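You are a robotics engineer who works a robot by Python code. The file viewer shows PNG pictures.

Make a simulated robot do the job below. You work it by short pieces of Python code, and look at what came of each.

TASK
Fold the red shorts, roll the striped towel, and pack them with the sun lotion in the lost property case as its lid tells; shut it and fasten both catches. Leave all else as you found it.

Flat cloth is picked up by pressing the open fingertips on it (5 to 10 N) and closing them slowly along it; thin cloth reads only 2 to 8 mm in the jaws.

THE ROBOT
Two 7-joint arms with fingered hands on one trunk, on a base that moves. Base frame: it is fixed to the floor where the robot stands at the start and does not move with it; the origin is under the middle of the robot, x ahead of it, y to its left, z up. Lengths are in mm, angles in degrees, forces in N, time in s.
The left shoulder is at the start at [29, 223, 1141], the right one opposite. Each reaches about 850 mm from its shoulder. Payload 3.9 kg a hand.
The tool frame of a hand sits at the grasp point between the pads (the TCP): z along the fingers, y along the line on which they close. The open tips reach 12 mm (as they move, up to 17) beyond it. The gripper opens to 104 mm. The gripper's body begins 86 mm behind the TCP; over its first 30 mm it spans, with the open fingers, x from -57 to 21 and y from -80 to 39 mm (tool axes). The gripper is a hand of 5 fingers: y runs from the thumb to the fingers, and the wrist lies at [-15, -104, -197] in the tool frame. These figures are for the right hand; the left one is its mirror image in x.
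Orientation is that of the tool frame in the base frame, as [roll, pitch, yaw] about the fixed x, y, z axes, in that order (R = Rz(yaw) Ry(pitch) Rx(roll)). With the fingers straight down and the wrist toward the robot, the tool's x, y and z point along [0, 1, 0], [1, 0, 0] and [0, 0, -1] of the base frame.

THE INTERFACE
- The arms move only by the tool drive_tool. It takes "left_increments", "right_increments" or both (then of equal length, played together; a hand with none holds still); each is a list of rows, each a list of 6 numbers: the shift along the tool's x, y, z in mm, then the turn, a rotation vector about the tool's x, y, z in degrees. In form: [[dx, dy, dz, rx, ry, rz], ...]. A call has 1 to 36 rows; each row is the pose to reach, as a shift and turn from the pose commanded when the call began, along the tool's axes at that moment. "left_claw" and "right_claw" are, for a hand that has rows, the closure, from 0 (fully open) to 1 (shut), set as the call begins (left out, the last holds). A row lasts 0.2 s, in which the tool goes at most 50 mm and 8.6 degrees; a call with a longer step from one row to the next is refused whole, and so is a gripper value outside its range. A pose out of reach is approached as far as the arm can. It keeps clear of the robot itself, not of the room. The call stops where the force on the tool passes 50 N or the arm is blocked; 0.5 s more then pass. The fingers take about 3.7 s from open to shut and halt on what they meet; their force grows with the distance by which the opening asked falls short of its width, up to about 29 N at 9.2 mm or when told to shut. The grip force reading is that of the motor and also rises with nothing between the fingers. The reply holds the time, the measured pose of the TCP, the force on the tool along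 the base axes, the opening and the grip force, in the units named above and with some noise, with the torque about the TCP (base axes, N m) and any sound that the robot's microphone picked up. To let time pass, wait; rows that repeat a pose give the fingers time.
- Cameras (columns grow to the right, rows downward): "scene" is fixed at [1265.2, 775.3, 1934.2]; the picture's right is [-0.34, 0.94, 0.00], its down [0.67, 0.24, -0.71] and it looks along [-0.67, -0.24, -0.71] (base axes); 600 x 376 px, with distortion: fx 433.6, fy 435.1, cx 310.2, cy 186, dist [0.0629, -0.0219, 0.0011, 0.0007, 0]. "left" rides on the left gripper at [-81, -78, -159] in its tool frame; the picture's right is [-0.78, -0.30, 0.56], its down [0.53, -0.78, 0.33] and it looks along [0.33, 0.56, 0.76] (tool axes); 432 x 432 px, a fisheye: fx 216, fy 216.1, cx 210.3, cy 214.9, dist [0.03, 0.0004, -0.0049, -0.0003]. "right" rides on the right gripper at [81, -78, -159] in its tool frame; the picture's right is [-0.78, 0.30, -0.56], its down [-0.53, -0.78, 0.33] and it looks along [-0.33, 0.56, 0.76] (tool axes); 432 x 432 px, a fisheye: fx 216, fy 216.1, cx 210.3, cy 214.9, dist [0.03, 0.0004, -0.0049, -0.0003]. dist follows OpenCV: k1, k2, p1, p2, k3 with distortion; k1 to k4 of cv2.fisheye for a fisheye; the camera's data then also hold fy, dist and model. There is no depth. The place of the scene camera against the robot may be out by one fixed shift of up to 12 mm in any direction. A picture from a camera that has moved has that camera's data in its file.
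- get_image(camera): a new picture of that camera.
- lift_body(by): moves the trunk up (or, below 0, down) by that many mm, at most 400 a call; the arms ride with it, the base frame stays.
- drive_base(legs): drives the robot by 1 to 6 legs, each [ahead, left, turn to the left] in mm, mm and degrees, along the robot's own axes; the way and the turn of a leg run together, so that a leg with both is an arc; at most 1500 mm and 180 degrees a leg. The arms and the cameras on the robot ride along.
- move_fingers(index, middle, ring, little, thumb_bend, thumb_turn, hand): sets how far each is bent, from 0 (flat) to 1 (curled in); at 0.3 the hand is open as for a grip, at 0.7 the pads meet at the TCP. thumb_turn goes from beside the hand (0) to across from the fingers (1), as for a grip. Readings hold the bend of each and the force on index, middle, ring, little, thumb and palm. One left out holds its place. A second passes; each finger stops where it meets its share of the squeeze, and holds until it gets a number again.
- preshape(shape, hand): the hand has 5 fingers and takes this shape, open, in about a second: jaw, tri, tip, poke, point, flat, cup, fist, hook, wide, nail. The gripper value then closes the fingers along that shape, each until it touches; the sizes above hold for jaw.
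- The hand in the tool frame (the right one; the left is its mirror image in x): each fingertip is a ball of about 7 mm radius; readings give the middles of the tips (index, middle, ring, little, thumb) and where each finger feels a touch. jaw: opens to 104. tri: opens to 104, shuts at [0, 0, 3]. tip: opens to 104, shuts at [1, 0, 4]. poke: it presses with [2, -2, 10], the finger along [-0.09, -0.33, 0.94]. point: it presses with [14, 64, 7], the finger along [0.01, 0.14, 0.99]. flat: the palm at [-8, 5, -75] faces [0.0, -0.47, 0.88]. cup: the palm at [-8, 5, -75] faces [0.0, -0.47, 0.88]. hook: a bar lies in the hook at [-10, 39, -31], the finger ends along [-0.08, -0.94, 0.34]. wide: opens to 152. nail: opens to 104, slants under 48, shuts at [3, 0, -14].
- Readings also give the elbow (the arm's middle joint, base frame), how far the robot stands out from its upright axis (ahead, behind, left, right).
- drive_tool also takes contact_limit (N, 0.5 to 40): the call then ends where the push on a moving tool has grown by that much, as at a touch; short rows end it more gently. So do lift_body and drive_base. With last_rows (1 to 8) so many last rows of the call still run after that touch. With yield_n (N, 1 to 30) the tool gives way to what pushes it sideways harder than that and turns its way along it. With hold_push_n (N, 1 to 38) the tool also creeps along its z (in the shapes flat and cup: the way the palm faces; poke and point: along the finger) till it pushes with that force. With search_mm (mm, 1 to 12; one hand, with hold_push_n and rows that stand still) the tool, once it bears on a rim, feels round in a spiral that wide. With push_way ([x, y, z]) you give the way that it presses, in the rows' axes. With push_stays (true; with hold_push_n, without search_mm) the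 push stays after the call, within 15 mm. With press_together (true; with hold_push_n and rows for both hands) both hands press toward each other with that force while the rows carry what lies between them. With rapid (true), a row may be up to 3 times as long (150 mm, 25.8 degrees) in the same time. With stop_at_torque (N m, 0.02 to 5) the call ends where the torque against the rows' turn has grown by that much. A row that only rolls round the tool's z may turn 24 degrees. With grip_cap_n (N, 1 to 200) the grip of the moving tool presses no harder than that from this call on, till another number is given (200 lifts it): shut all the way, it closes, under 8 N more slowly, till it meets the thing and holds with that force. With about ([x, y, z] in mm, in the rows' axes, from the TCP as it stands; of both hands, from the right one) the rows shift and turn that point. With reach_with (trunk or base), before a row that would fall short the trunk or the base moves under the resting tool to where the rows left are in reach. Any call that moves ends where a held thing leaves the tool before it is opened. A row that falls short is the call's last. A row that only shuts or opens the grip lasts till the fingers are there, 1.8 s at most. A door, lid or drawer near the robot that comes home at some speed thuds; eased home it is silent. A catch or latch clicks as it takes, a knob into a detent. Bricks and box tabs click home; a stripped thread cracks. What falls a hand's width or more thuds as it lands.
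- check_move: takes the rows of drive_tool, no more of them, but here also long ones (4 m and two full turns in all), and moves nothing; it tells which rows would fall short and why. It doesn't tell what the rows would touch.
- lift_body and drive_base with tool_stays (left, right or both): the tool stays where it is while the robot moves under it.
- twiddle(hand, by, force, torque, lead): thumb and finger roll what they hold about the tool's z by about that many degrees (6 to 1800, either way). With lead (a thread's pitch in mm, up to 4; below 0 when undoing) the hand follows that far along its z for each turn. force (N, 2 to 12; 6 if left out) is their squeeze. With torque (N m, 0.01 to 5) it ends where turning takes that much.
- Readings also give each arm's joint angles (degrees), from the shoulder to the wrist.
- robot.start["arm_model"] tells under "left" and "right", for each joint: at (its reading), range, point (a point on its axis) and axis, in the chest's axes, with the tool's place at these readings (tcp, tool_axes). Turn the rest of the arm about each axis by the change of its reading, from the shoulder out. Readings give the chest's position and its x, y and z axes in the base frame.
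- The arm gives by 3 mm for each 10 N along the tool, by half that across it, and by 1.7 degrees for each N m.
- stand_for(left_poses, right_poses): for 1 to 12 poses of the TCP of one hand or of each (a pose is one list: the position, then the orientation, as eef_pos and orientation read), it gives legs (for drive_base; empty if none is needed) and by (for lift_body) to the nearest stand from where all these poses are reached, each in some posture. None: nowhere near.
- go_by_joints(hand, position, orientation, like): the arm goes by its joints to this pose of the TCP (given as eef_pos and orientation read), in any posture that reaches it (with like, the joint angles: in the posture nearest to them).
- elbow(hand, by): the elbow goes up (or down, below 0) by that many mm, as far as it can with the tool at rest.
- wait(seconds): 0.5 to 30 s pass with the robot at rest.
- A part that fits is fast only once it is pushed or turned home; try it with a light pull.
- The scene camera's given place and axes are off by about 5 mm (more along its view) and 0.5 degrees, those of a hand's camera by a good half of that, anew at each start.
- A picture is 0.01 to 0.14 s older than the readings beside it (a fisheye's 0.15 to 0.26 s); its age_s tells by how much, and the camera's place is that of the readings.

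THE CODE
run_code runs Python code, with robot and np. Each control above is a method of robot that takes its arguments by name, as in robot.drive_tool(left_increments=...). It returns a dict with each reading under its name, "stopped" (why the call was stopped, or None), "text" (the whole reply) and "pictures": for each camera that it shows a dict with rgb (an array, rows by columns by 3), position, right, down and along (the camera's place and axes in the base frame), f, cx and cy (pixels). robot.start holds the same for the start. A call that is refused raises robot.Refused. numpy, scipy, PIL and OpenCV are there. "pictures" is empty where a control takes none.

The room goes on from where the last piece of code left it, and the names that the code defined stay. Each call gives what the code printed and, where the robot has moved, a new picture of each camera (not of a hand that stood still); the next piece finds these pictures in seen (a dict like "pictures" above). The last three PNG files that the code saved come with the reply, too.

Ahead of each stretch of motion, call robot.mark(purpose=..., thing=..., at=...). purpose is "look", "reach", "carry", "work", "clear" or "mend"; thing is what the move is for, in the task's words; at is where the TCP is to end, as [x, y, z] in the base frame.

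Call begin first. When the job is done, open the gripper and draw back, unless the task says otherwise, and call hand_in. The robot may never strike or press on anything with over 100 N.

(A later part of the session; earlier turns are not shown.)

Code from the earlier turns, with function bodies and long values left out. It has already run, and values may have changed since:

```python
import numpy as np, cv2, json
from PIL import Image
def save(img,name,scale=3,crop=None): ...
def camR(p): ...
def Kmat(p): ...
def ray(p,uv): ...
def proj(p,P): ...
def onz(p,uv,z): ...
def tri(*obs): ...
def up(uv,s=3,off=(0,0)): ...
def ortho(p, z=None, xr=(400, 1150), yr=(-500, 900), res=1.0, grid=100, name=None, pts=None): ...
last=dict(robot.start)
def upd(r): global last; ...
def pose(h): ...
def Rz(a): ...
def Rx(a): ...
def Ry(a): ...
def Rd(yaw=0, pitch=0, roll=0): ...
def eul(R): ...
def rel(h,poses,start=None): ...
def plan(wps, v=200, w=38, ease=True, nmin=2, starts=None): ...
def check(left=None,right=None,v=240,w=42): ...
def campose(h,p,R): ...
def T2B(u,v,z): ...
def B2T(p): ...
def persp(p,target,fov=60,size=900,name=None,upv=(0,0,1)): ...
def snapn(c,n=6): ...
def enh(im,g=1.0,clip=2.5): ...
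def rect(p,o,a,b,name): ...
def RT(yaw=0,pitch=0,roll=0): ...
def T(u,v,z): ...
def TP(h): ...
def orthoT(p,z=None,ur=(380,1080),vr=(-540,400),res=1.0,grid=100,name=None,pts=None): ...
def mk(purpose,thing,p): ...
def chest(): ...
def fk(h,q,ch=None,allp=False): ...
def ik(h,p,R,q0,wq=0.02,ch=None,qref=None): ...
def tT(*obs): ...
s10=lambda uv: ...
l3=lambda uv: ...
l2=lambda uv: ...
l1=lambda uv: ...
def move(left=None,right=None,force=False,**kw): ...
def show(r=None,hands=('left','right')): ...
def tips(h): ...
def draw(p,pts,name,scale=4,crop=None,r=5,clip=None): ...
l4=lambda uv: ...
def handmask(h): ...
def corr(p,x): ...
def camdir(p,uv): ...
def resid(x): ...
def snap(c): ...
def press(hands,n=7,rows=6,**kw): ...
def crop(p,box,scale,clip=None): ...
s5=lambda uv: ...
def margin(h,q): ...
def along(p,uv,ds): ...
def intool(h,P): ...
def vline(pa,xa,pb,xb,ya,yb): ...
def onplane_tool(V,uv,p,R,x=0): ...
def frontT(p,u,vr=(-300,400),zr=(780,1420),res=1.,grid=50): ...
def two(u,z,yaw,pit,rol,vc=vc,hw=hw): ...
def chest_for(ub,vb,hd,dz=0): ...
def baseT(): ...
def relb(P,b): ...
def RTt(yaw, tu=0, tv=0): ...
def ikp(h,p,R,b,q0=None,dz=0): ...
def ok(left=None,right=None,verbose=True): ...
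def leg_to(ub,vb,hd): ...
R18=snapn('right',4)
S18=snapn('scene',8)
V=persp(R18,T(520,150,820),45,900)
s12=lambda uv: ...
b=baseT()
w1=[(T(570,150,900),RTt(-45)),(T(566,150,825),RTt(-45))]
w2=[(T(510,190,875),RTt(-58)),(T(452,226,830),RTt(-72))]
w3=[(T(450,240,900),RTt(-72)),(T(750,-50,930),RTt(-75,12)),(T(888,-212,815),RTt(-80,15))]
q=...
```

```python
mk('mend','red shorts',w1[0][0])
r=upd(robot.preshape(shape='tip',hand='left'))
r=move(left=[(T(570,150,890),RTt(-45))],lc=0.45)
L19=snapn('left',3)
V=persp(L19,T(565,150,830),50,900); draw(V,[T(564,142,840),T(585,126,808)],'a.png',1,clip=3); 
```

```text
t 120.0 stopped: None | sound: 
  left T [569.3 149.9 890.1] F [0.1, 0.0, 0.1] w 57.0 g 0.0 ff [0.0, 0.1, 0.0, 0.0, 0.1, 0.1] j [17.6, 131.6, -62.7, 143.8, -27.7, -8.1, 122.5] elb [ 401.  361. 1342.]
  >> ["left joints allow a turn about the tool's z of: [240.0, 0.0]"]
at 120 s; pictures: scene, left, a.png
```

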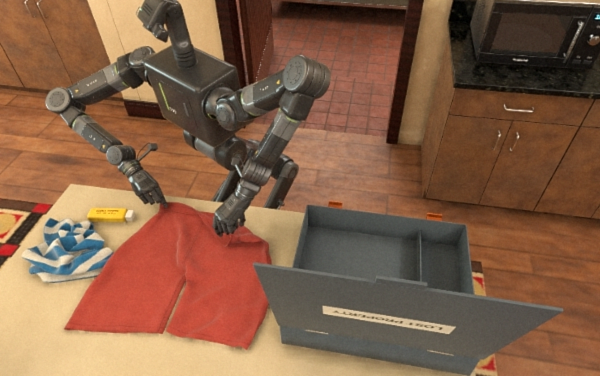

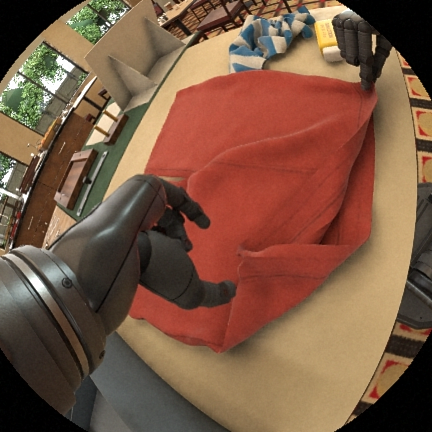

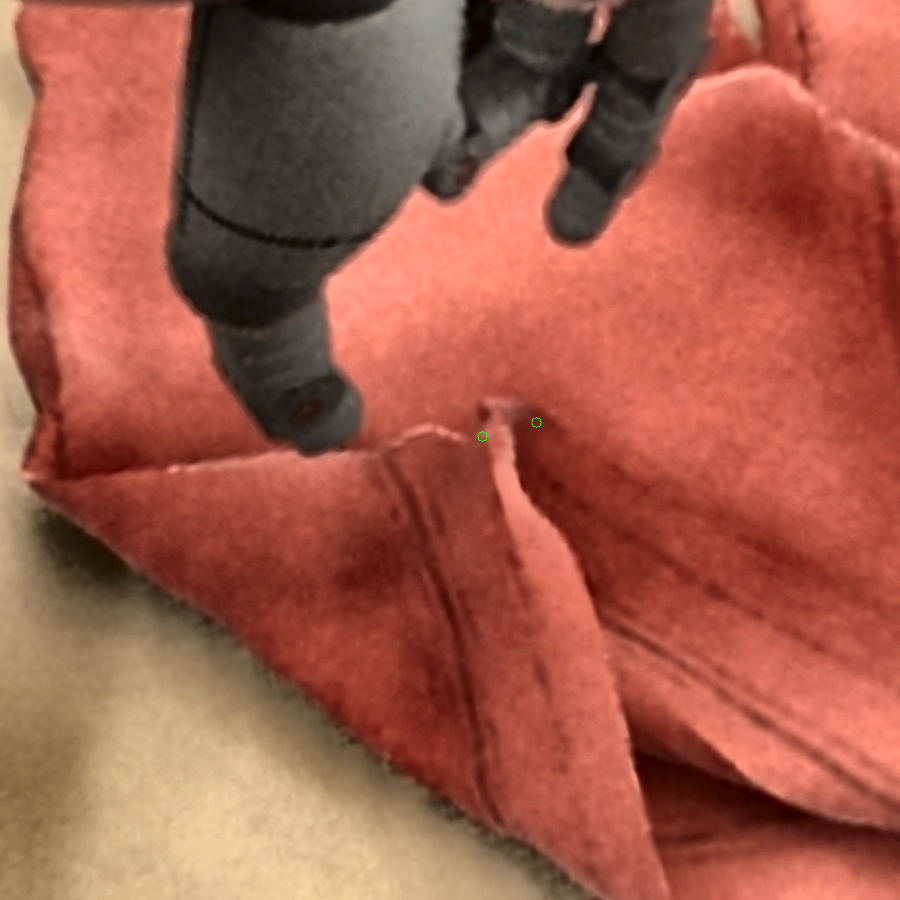

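```python
mk('mend','red shorts',T(568,156,825))
r=move(left=[(T(568,156,825),RTt(-45))],v=110)
def grip(hands,c=1.0,rows=1,**kw):
    a={}
    for h in hands: a[h+'_increments']=[[0]*6]*rows; a[h+'_claw']=c
    r=upd(robot.drive_tool(**a,**kw)); show(r,hands); return r
r=grip(['left'],1.0,3)
print(last['left_fingertips'])
L20=snap('left'); V=persp(L20,pose('left')[0],50,900); draw(V,tips('left')[[0,4]],'a.png',1,clip=3); 
```

```text
t 121.4 stopped: None | sound: 
  left T [568.3 154.9 825.5] F [0.3, 0.0, -0.1] w 57.0 g 0.0 ff [0.0, 0.0, 0.0, 0.0, 0.0, 0.0] j [12.6, 118.9, -66.9, 139.1, -30.1, -16.6, 116.6] elb [ 442.  382. 1283.]
  >> ["left joints allow a turn about the tool's z of: [250.0, -10.0]"]
t 125.1 stopped: None | sound: 
  left T [568.1 154.7 826. ] F [0.2, 0.2, 0.0] w 0.0 g 29.3 ff [0.0, 0.0, 0.1, 0.0, 0.0, 0.0] j [12.6, 119.0, -66.9, 139.1, -30.1, -16.6, 116.6] elb [ 442.  381. 1284.]
  >> ["left joints allow a turn about the tool's z of: [250.0, -10.0]"]
[[-1.0, 7.7, 5.0], [9.3, -3.1, -58.4], [24.1, -5.9, -63.5], [36.3, -6.1, -70.6], [0.1, -6.1, 3.0]]
at 126 s; pictures: scene, left, a.png
```

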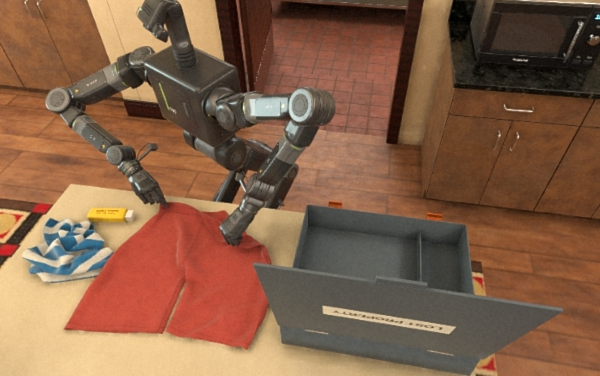

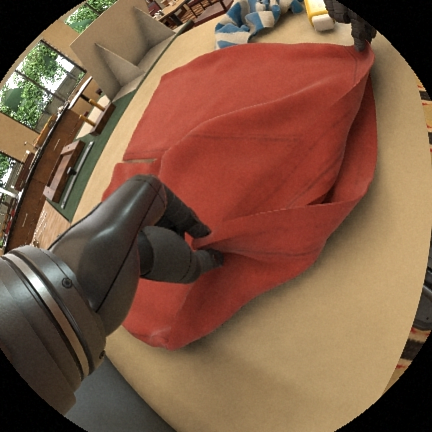

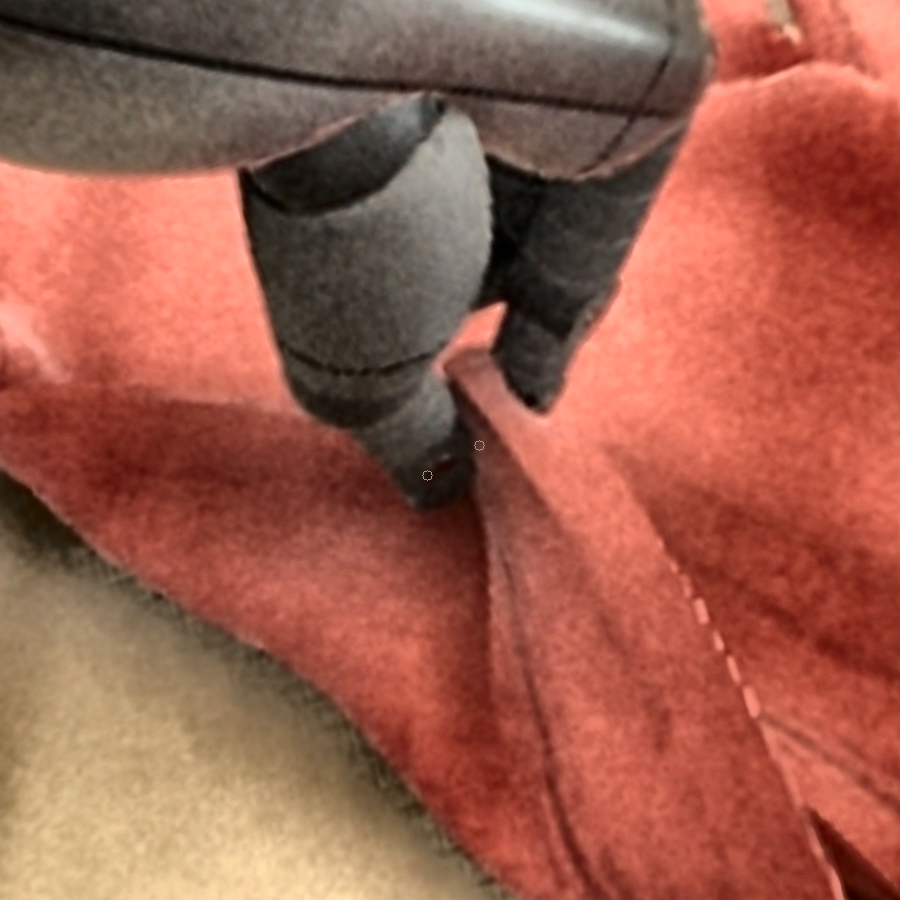

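```python
w2=[(T(520,185,872),RTt(-56)),(T(470,212,845),RTt(-68)),(T(455,218,822),RTt(-72))]
mk('mend','red shorts',w2[-1][0])
r=move(left=w2,v=110)
S21=snap('scene');L21=snap('left')
Image.fromarray(np.hstack([orthoT(p,z=808,vr=(-300,400),ur=(380,950),res=.8,grid=50) for p in (S21,L21)])).save('b.png')
```

```text
t 128.0 stopped: None | sound: 
  left T [454.4 218.1 821.9] F [1.3, -3.4, 0.6] w 0.0 g 28.6 ff [0.1, 0.0, 0.1, 0.0, 0.1, 0.1] j [62.7, 134.7, -113.9, 137.0, -49.7, 23.5, 90.2] elb [ 264.  426. 1246.]
  >> ["left joints allow a turn about the tool's z of: [160.0, -20.0]"]
at 128 s; pictures: scene, left, b.png
```

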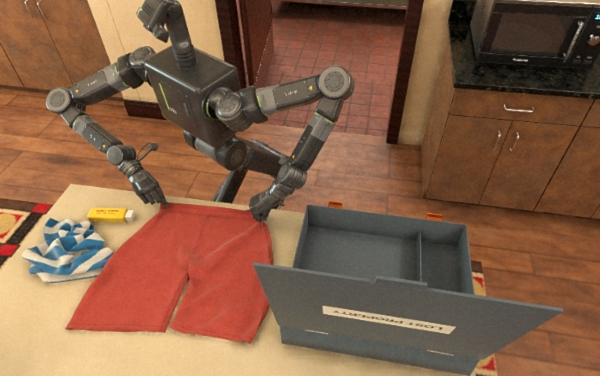

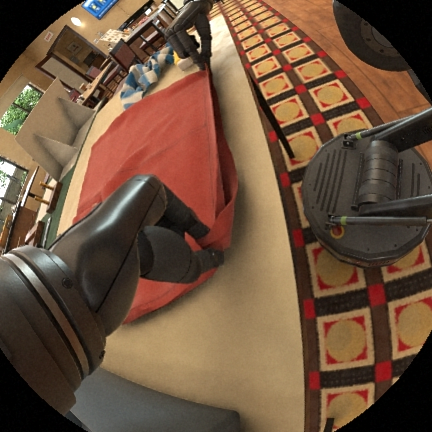

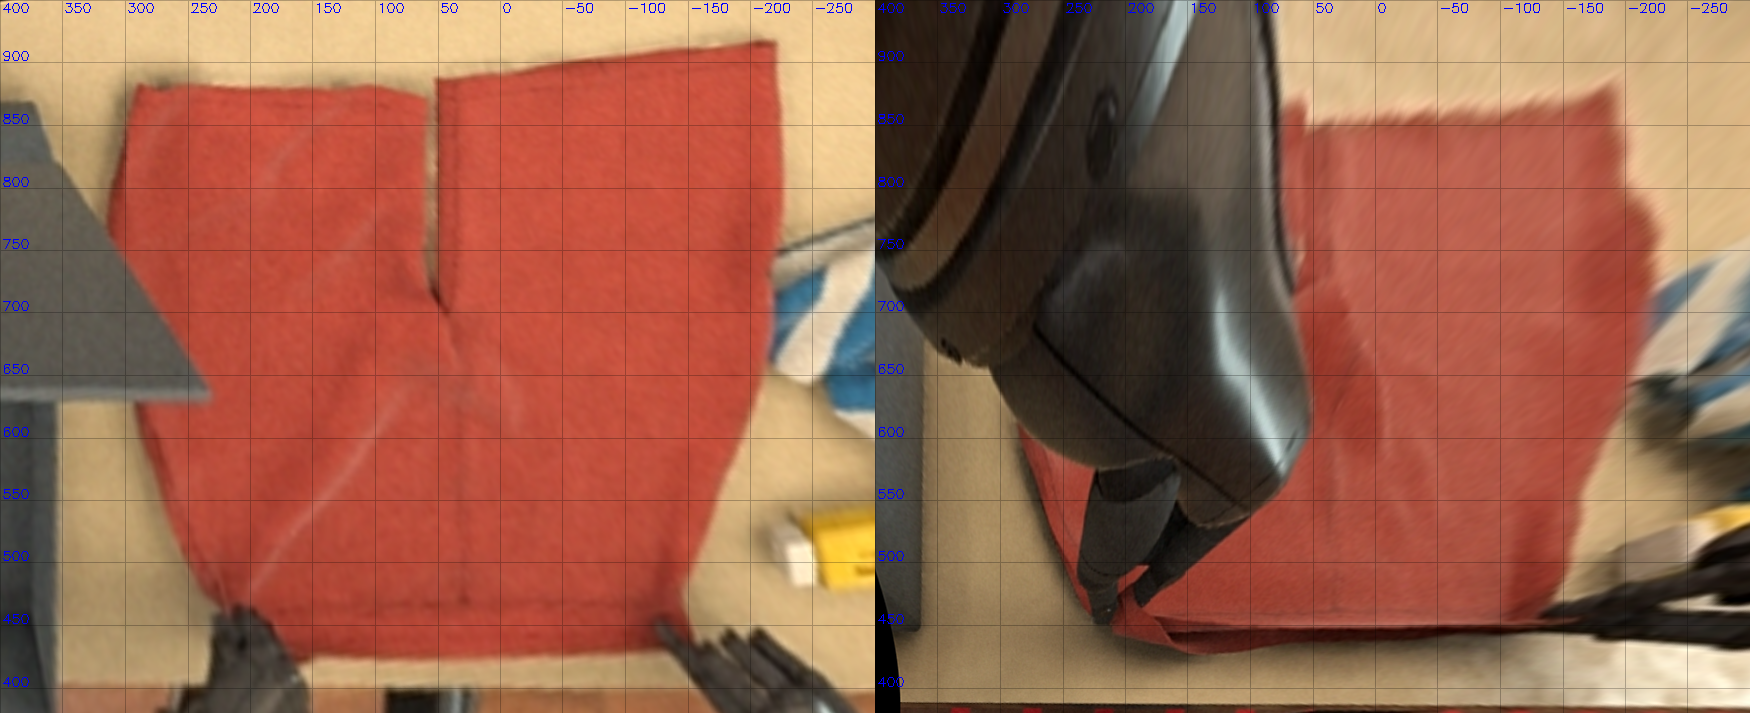

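```python
mk('clear','red shorts',T(456,214,826))
r=move(left=[(T(456,213,826),RTt(-72))],lc=0.4,nmin=5,ease=False)
L22=snap('left'); V=persp(L22,pose('left')[0],55,900); draw(V,tips('left')[[0,4]],'a.png',1,clip=3); 
```

```text
t 129.5 stopped: None | sound: 
  left T [456.4 214.  825.5] F [0.0, 0.5, -0.1] w 63.6 g 0.0 ff [0.0, 0.0, 0.0, 0.0, 0.1, 0.0] j [61.3, 134.5, -112.5, 137.9, -49.7, 22.3, 91.7] elb [ 268.  425. 1250.]
  >> ["left joints allow a turn about the tool's z of: [160.0, -20.0]"]
at 130 s; pictures: scene, left, a.png
```

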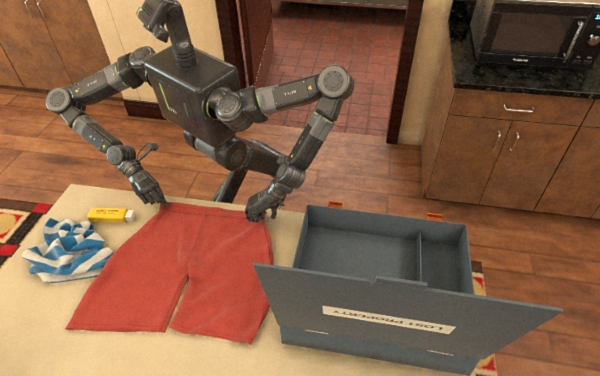

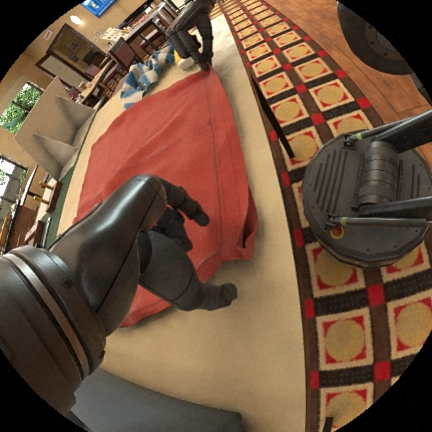

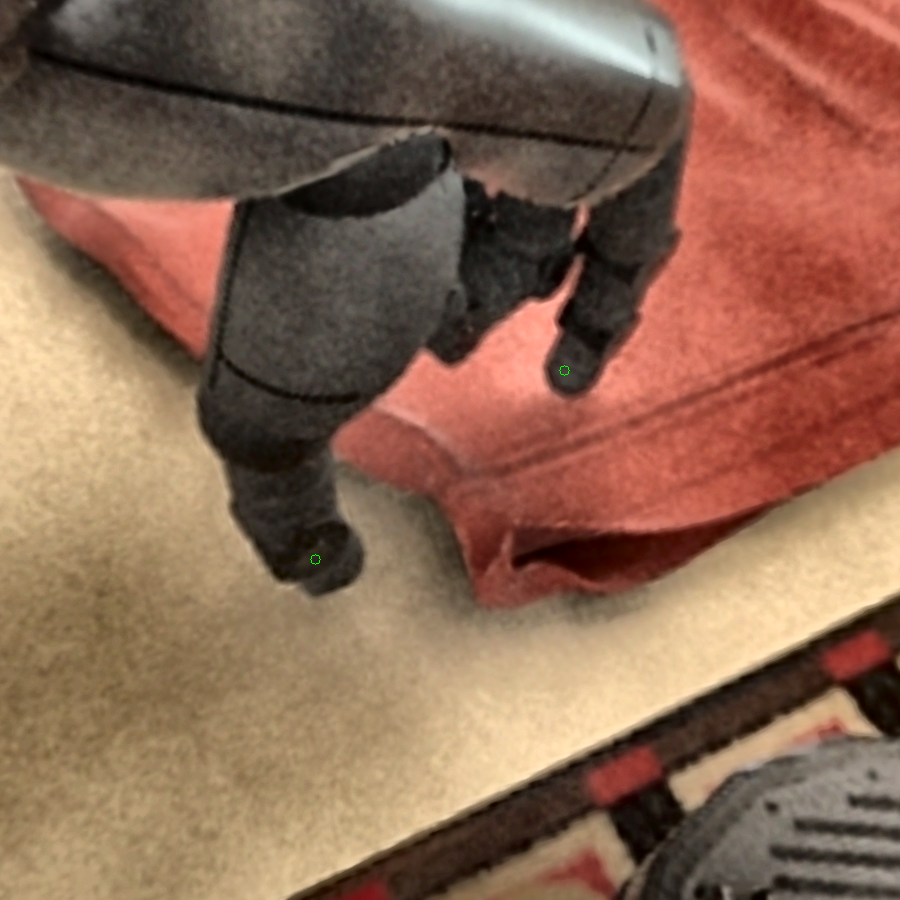

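```python
mk('clear','red shorts',T(470,215,915))
r=move(left=[(T(458,215,870),RTt(-72)),(T(475,215,915),RTt(-72))],v=180)
b=baseT()
ph,Rh=T(884,-200,905),RTt(-80,15)
q=ikp('left',ph,Rh,b,[75,25,-65,45,75,-45,-40])
qa=np.array(last['left_joint angles'])
print([B2T(fk('left',qa+(q-qa)*t)[0]).round().tolist() for t in np.linspace(0,1,9)])
```

```text
t 131.4 stopped: None | sound: 
  left T [475.  214.3 914.9] F [0.0, 0.2, -0.3] w 63.3 g 0.1 ff [0.1, 0.0, 0.0, 0.0, 0.0, 0.0] j [59.7, 145.3, -91.4, 140.7, -41.9, 38.2, 99.6] elb [ 223.  400. 1285.]
  >> ["left joints allow a turn about the tool's z of: [150.0, 0.0]"]
left [ 884. -200.  905.] [ 76.9  33.5 -64.3  59.4  78.6 -55.5 -36. ] 0.0 0.0 elb [ 301.  391. 1067.] wr [ 587.  297. 1095.] wrT [ 830.  -94. 1095.]
[[475.0, 216.0, 915.0], [598.0, 195.0, 926.0], [717.0, 172.0, 945.0], [821.0, 149.0, 964.0], [902.0, 119.0, 970.0], [954.0, 73.0, 959.0], [971.0, 2.0, 936.0], [948.0, -92.0, 914.0], [884.0, -199.0, 905.0]]
at 131 s; pictures: scene, left
```

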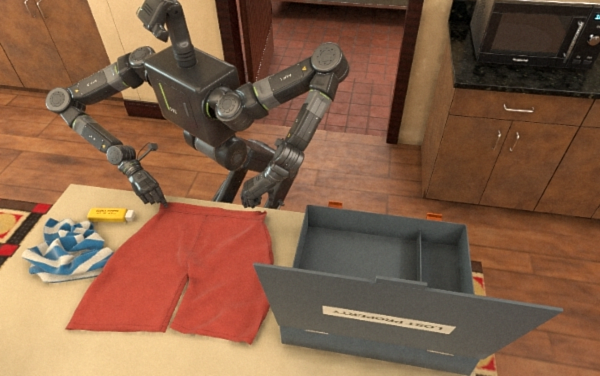

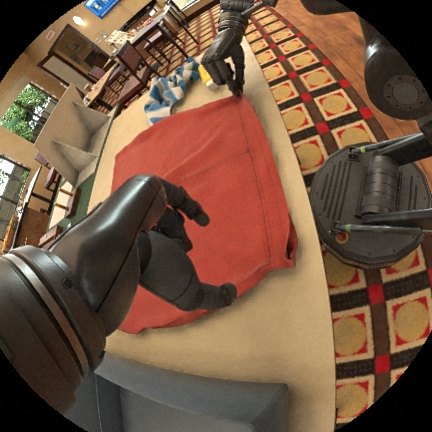

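```python
good=ok(left=[(ph,Rh),(T(884,-200,815),Rh),(T(884,-100,990),Rh)])
mk('reach','red shorts',ph)
r=upd(robot.go_by_joints(hand='left',position=[float(a) for a in ph],orientation=eul(Rh),like=[float(a) for a in q])); show(r)
L23=snapn('left',3); S23=snapn('scene',3)
Image.fromarray(np.hstack([orthoT(p,z=808,vr=(-320,-60),ur=(740,1000),res=.3,grid=20) for p in (S23,L23)])).save('b.png')
```

```text
19 rows: every row is in reach
t 136.5 stopped: None | sound: 
  left T [ 884.3 -199.8  905.1] F [0.0, 0.1, 0.0] w 63.3 g 0.2 ff [0.0, 0.1, 0.0, 0.0, 0.0, 0.0] j [75.8, 34.0, -61.9, 60.9, 77.1, -56.7, -35.7] elb [ 627.  130. 1063.]
  right T [ 453.  -133.9  824.5] F [-0.1, -0.1, 0.3] w 0.0 g 28.8 ff [0.0, 0.0, 0.1, 0.0, 0.0, 0.0] j [70.2, 36.9, -106.1, 123.5, 19.9, -14.6, 48.9] elb [ 213. -550. 1026.]
at 136 s; pictures: scene, left, b.png
```

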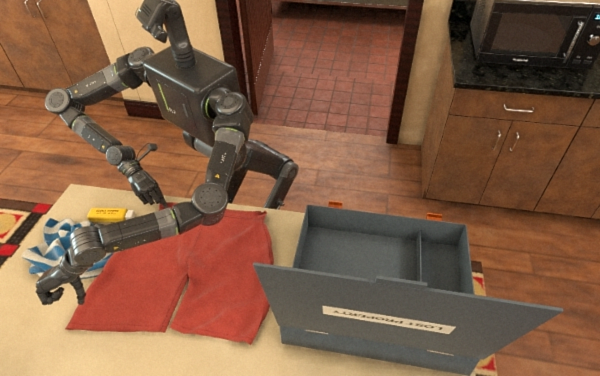

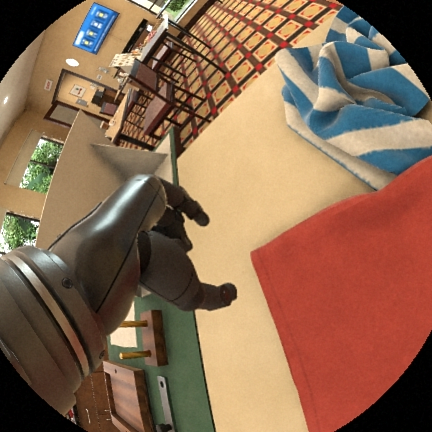

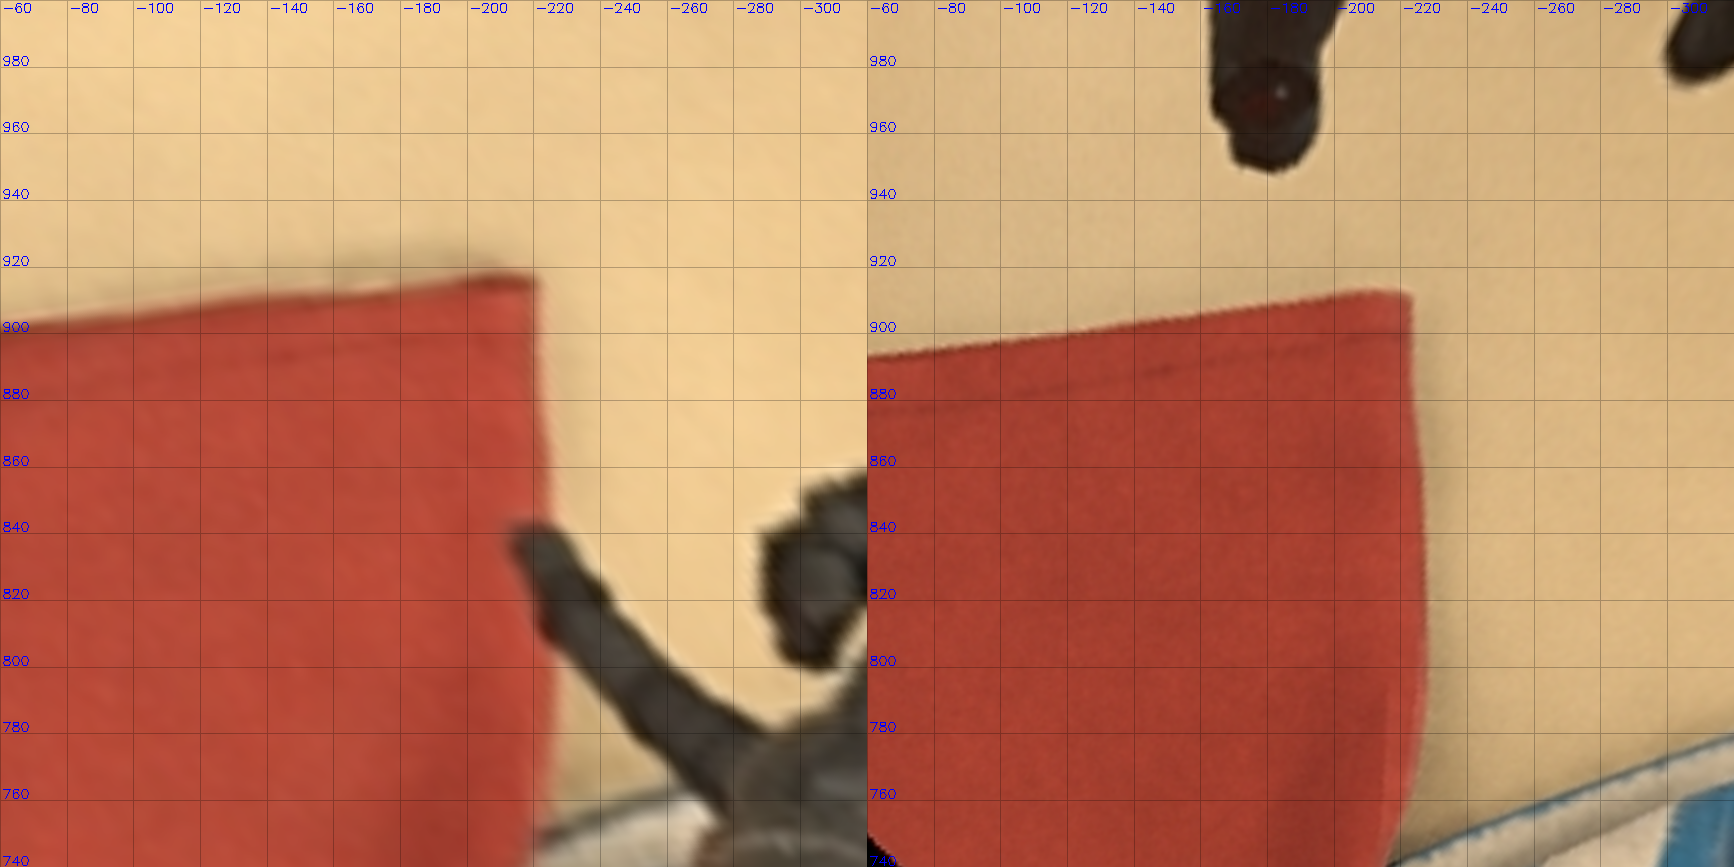

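```python
Rh=RTt(-88,15,2)
mk('reach','red shorts',T(890,-208,813))
r=move(left=[(T(888,-208,824),Rh)],lc=0.56,v=140)
def down_way(h): return [float(a) for a in pose(h)[1].T@np.array([0,0,-1.])]
r=press(['left'],6,6,push_way=down_way('left'))
mk('work','red shorts',pose('left')[0])
r=press(['left'],6,6,left_claw=1.0,push_way=down_way('left'))
print(last['left_fingertips'])
L24=snap('left'); V=persp(L24,pose('left')[0],50,900); draw(V,tips('left')[[0,4]],'a.png',1,clip=3); 
```

```text
t 137.9 stopped: None | sound: 
  left T [ 887.7 -208.1  823.8] F [-0.3, -0.1, 0.1] w 44.1 g 0.0 ff [0.1, 0.0, 0.0, 0.0, 0.0, 0.1] j [71.8, 26.2, -61.1, 45.7, 80.9, -54.9, -54.9] elb [ 618.   89. 1037.]
  >> ["left joints allow a turn about the tool's z of: [20.0, -140.0]"]
t 139.7 stopped: None | sound: 
  left T [ 887.8 -208.5  812.8] F [-1.0, 1.3, 5.5] w 45.0 g 0.1 ff [5.8, 0.1, 0.0, 0.0, 0.0, 0.0] j [70.8, 25.5, -60.5, 44.2, 81.2, -53.6, -56.5] elb [ 616.   86. 1031.]
  >> ["left joints allow a turn about the tool's z of: [20.0, -140.0]"]
t 143.7 stopped: None | sound: 
  left T [ 887.4 -207.6  814.2] F [-1.5, 2.2, 5.8] w 0.0 g 28.8 ff [4.6, 0.1, 0.0, 0.1, 0.0, 0.0] j [70.9, 25.6, -60.6, 44.5, 81.0, -53.9, -56.1] elb [ 616.   86. 1032.]
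  >> ["left joints allow a turn about the tool's z of: [10.0, -140.0]"]
[[-0.7, 11.0, 6.1], [8.0, -2.0, -58.8], [24.7, -5.1, -64.8], [37.4, -5.7, -70.3], [-0.2, -3.2, 3.8]]
at 144 s; pictures: scene, left, a.png
```

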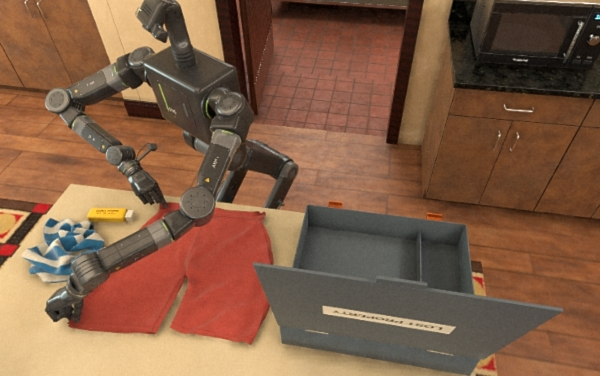

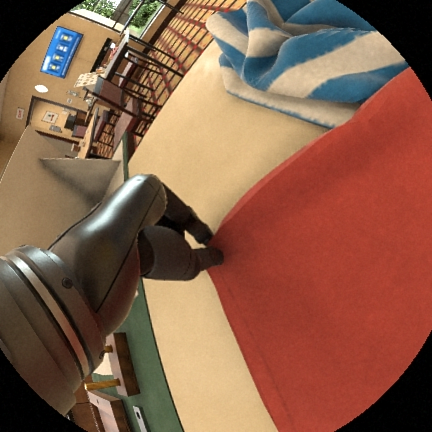

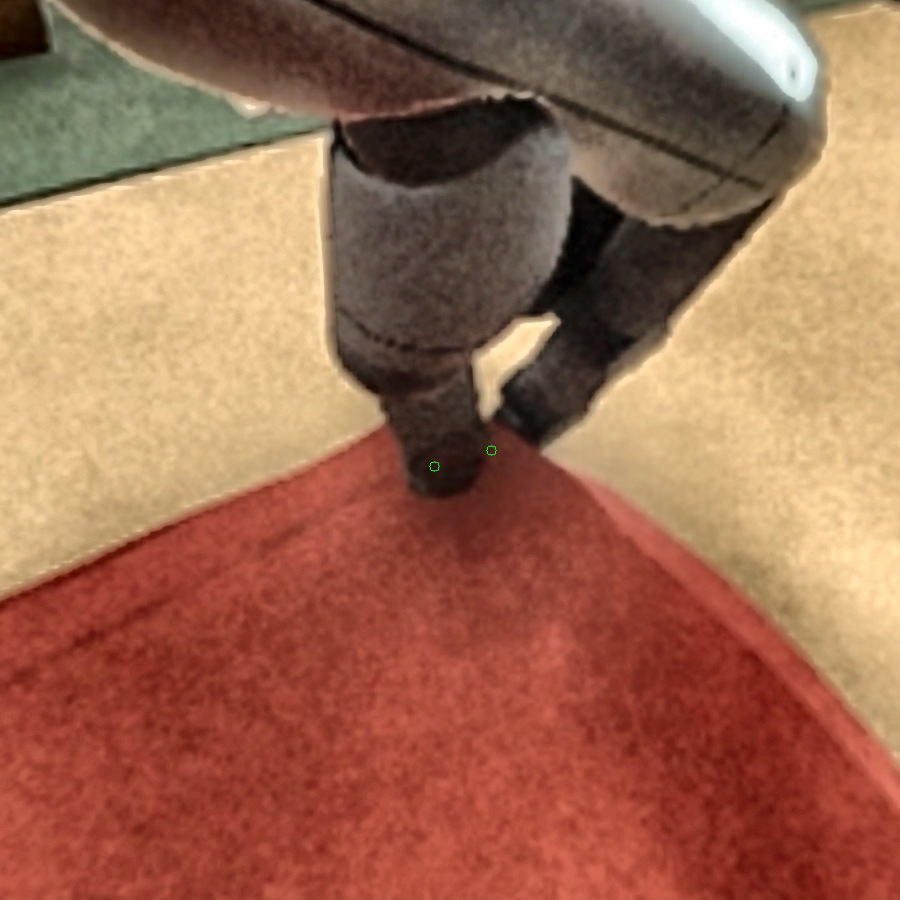

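```python
lw=[(T(886,-190,880),RTt(-86,15,1)),(T(882,-131,978),RTt(-80,15))]
rw=[(T(452,-124,862),RT(60,18,4)),(T(450,-93,908),RTt(75,12,5))]
mk('work','red shorts',lw[-1][0])
r=move(left=lw,right=rw,v=110,w=25)
S25=snap('scene'); save(S25['rgb'],'a.png',5,(20,150,300,360))
```

```text
t 147.1 stopped: None | sound: 
  left T [ 882.1 -130.9  974. ] F [-1.2, -0.1, -0.9] w 0.0 g 13.4 ff [0.0, 0.0, 0.0, 0.0, 0.1, 0.1] j [78.0, 44.0, -56.6, 70.6, 80.2, -65.8, -35.6] elb [ 624.  186. 1085.]
  right T [448.7 -92.5 908.9] F [1.1, 0.2, -0.4] w 0.0 g 29.1 ff [0.1, 0.0, 0.1, 0.0, 0.0, 0.0] j [118.3, 9.6, -122.2, 127.3, 44.2, -14.5, 46.7] elb [ 330. -451. 1267.]
  >> ["left joints allow a turn about the tool's z of: [50.0, -170.0]", "right joints allow a turn about the tool's z of: [90.0, -50.0]"]
at 148 s; pictures: scene, right, left, a.png
```

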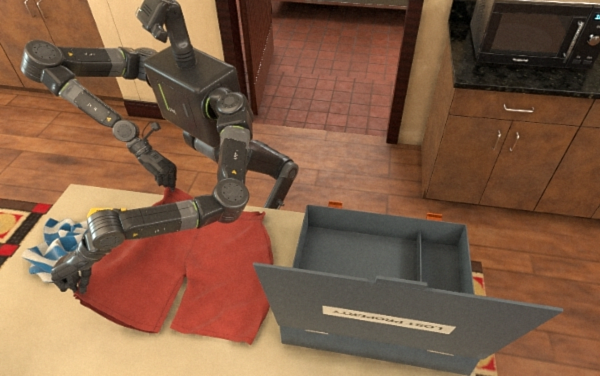

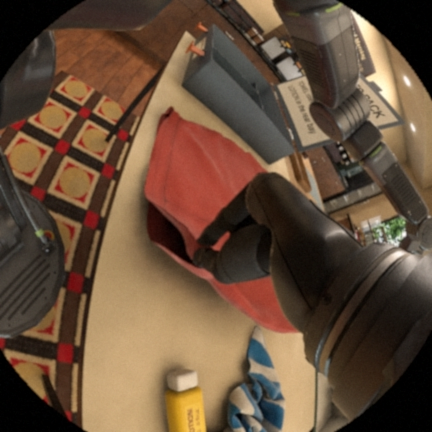

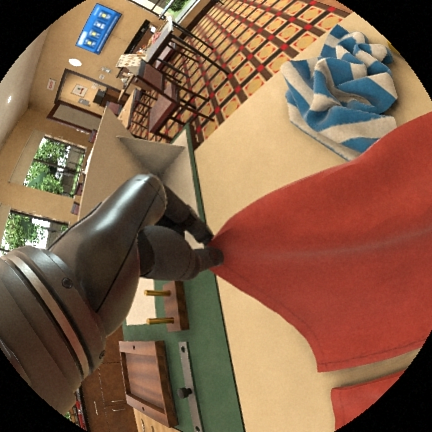

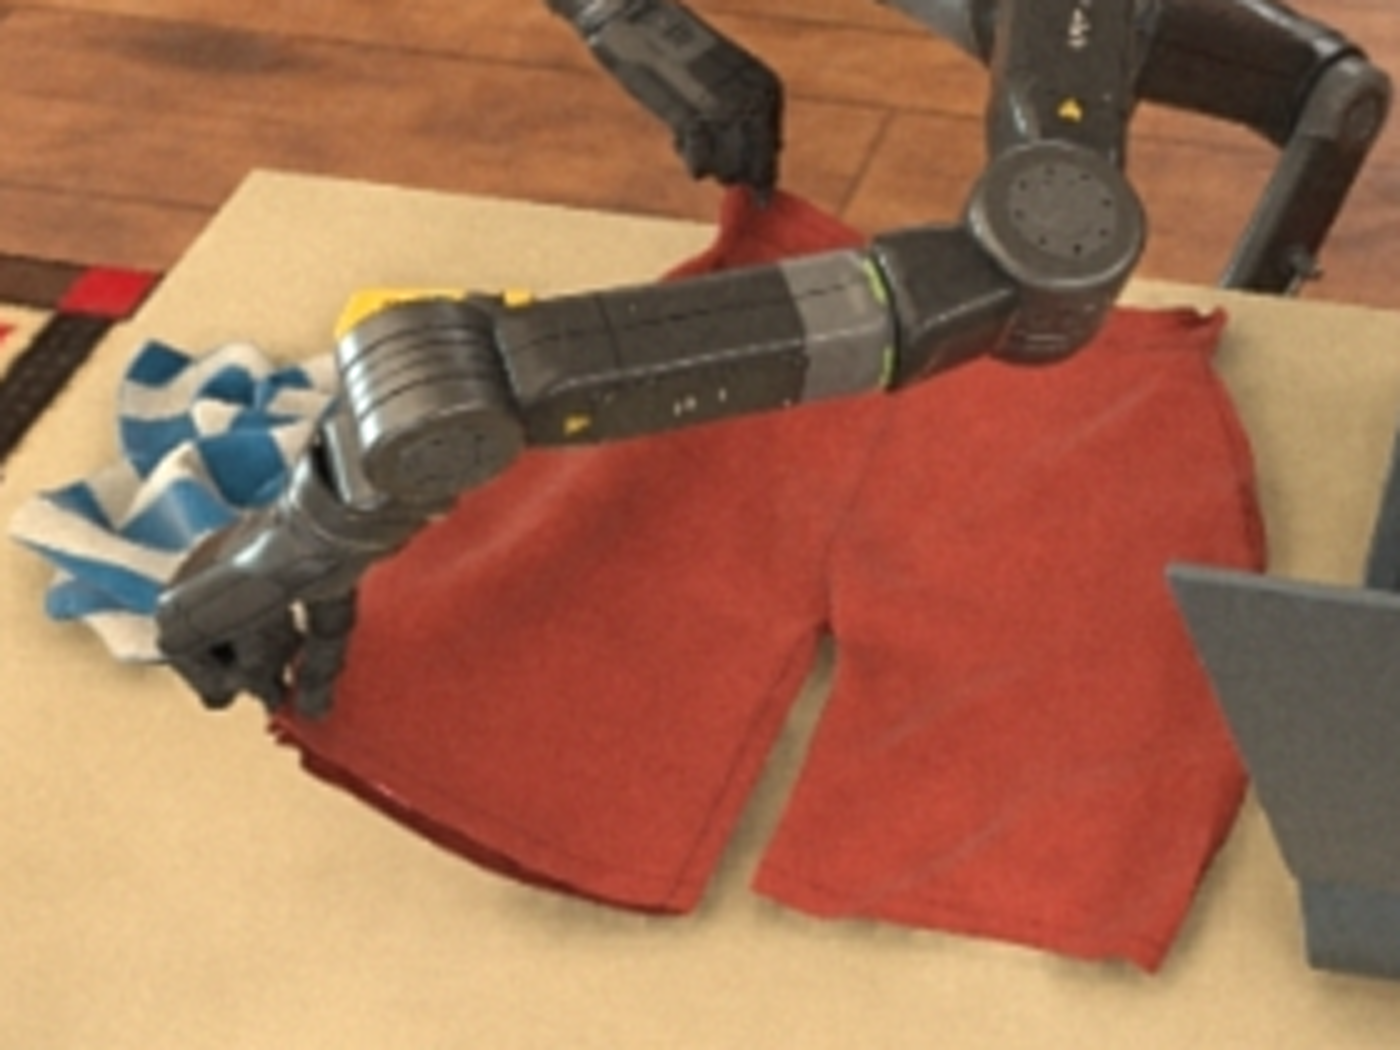

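```python
lg=leg_to(172.7,166,-19.6); print(lg)
mk('work','red shorts',T(883,221,974))
r=upd(robot.drive_base(legs=[lg])); show(r); print(baseT())
S26=snap('scene'); save(S26['rgb'],'a.png',5,(60,150,340,370))
```

```text
[-94.99091285116418, 207.47814840708335, 10.0]
t 150.4 stopped: None | sound: 
  left T [887.4 221.7 974. ] F [-0.6, -0.4, -0.7] w 0.0 g 13.3 ff [0.1, 0.0, 0.0, 0.0, 0.0, 0.1] j [77.9, 44.0, -56.5, 70.6, 80.1, -65.5, -35.2] elb [ 578.  490. 1085.]
  right T [453.6 185.6 908.7] F [0.3, 0.2, -0.4] w 0.0 g 28.8 ff [0.0, 0.0, 0.0, 0.0, 0.1, 0.1] j [118.2, 9.5, -122.2, 127.3, 44.1, -14.6, 46.7] elb [ 398. -188. 1267.]
(np.float64(178.0), np.float64(167.8), -20.1)
at 151 s; pictures: scene, right, left, a.png
```

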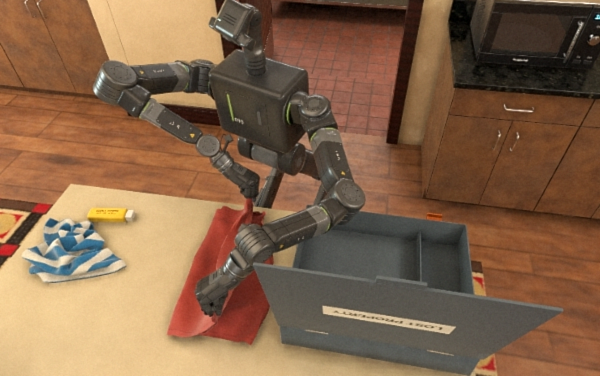

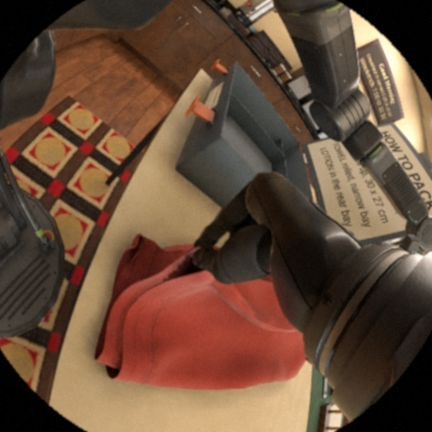

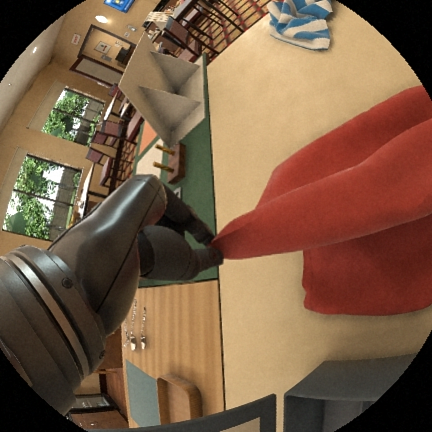

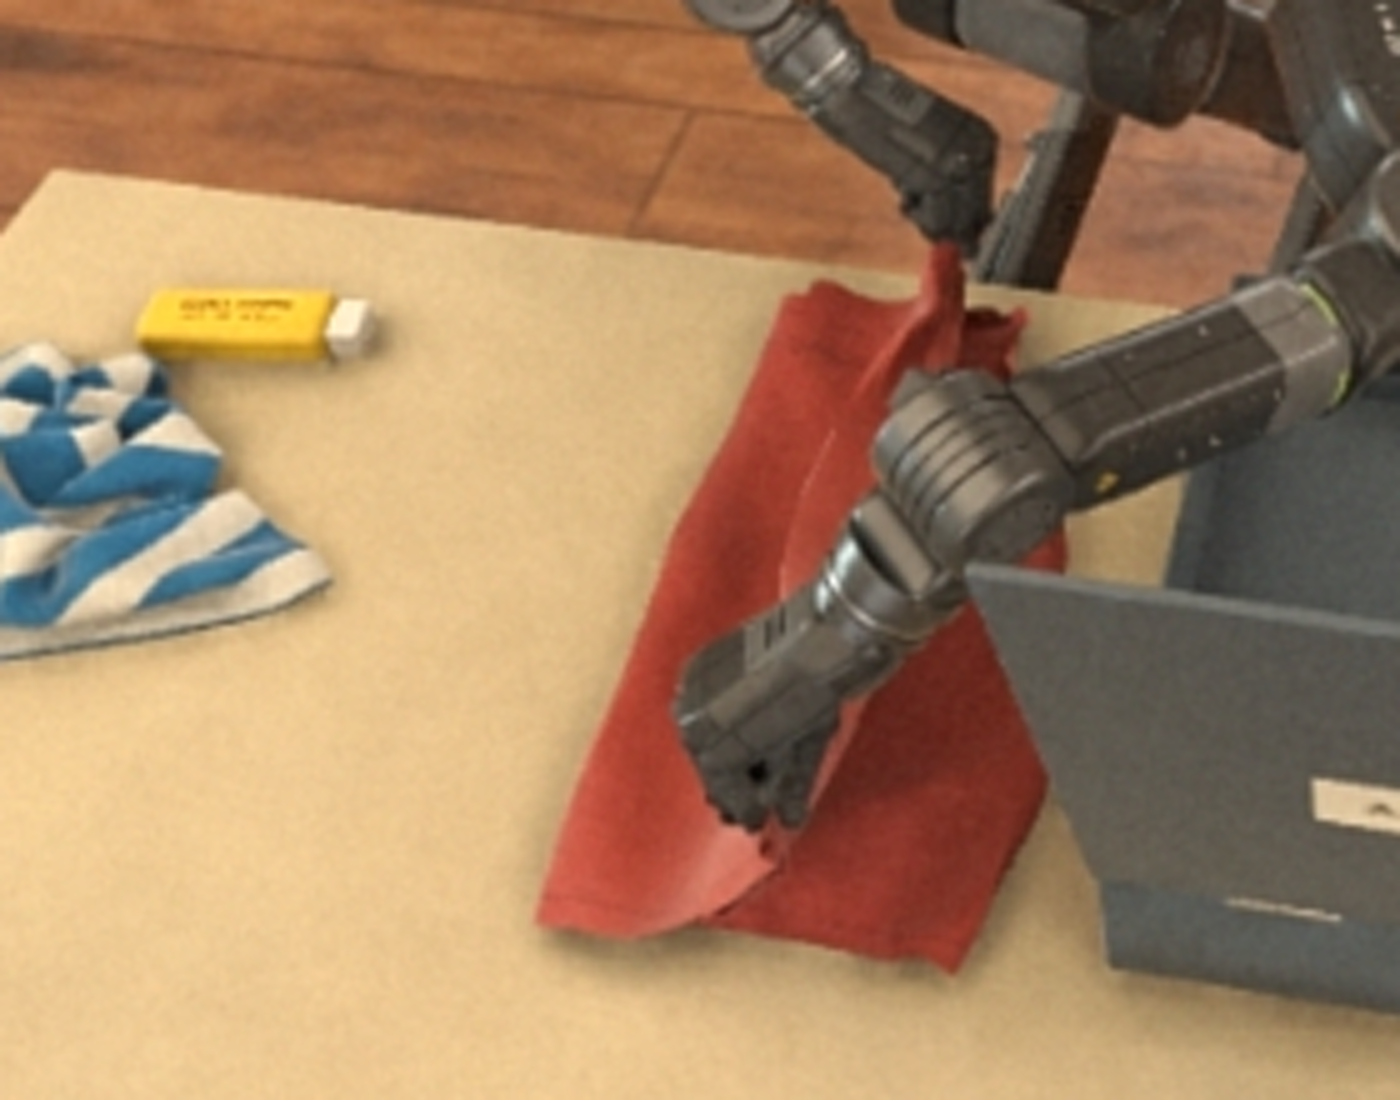

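```python
S26=snapn('scene',4);L26=snapn('left',3);R26=snapn('right',3)
Image.fromarray(np.hstack([orthoT(p,z=812,vr=(-40,380),ur=(380,960),res=.65,grid=50) for p in (S26,L26,R26)])).save('b.png')
```

```text
at 151 s; pictures: b.png
```

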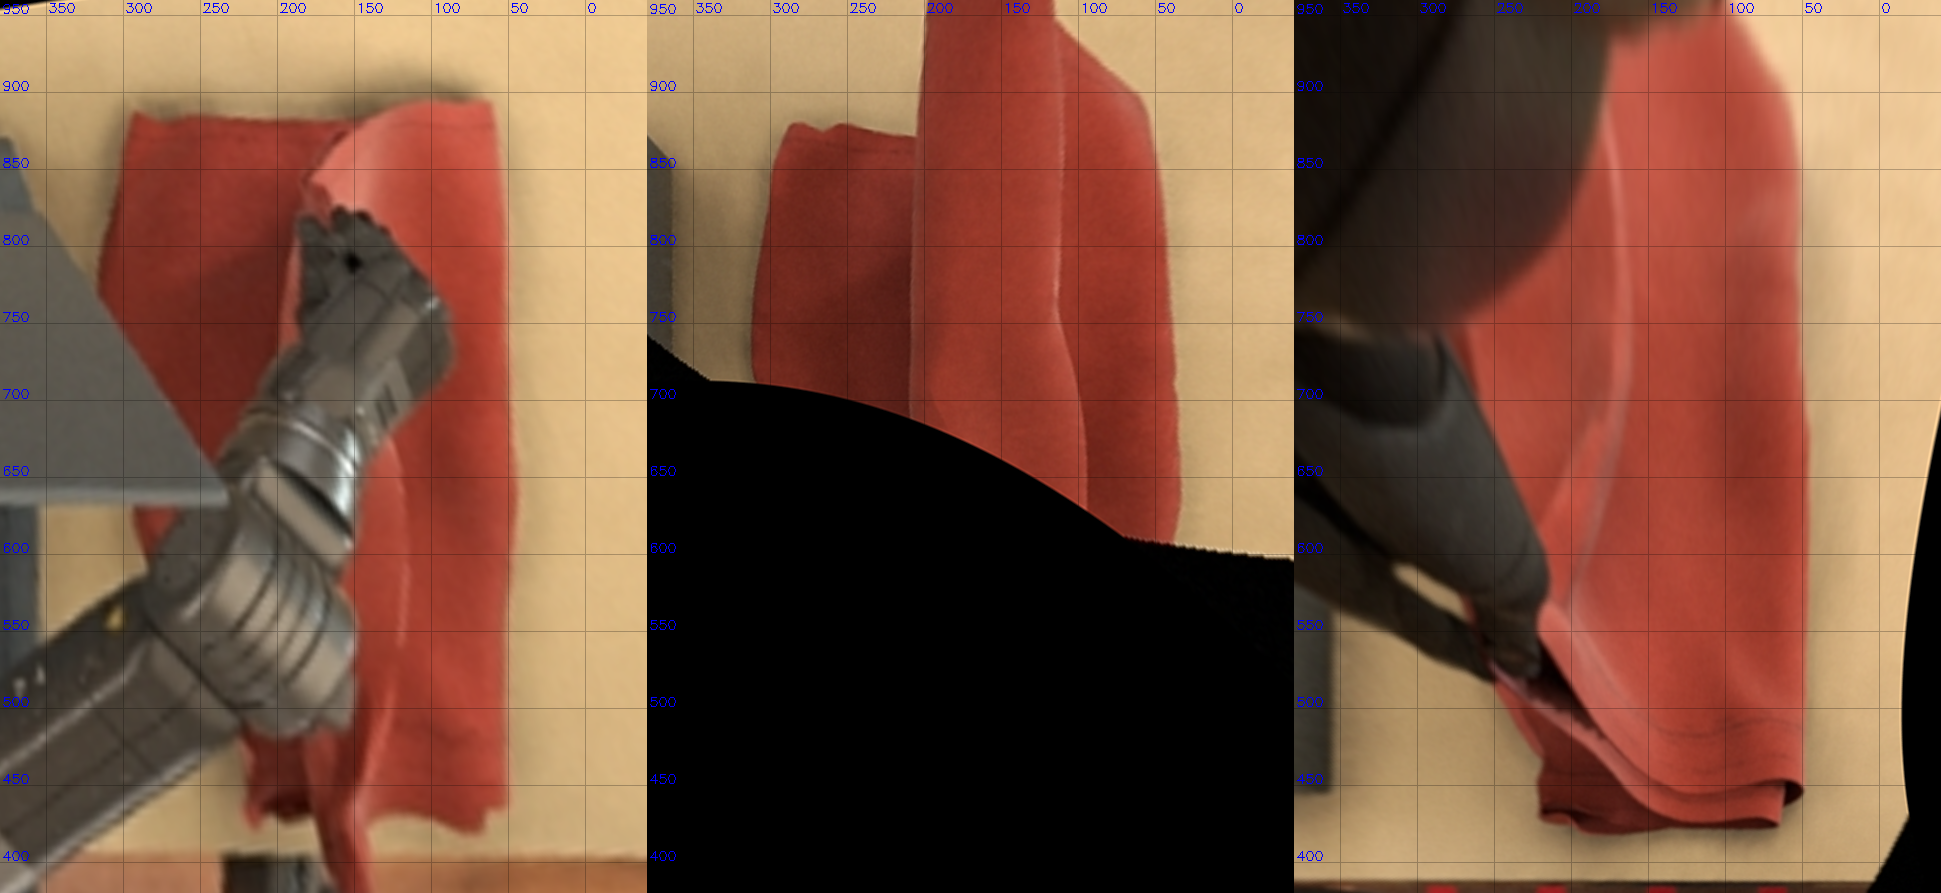

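```python
lw=[(T(876,266,905),RTt(-66,19)),(T(868,288,832),RTt(-64,20))]
rw=[(T(446,203,868),RTt(85,12,5)),(T(441,210,830),RTt(85,12,8))]
mk('work','red shorts',lw[-1][0])
r=move(left=lw,right=rw,v=100,w=25)
S27=snapn('scene',3);L27=snap('left');R27=snap('right')
Image.fromarray(np.hstack([orthoT(p,z=815,vr=(-40,380),ur=(380,960),res=.65,grid=50) for p in (S27,L27,R27)])).save('b.png')
```

```text
t 153.3 stopped: None | sound: 
  left T [868.1 288.8 832.2] F [-0.6, 0.4, -0.1] w 0.0 g 12.9 ff [0.0, 0.0, 0.0, 0.0, 0.1, 0.0] j [54.3, 55.4, -53.7, 80.1, 78.2, -40.6, -37.0] elb [ 519.  558. 1024.]
  right T [440.5 210.  829.9] F [0.3, 0.1, 0.5] w 0.0 g 28.7 ff [0.0, 0.1, 0.1, 0.1, 0.0, 0.0] j [96.6, 8.4, -120.7, 123.9, 28.4, -26.5, 45.7] elb [ 424. -192. 1148.]
  >> ["left joints allow a turn about the tool's z of: [130.0, -220.0]", "right joints allow a turn about the tool's z of: [70.0, -50.0]"]
at 153 s; pictures: scene, right, left, b.png
```

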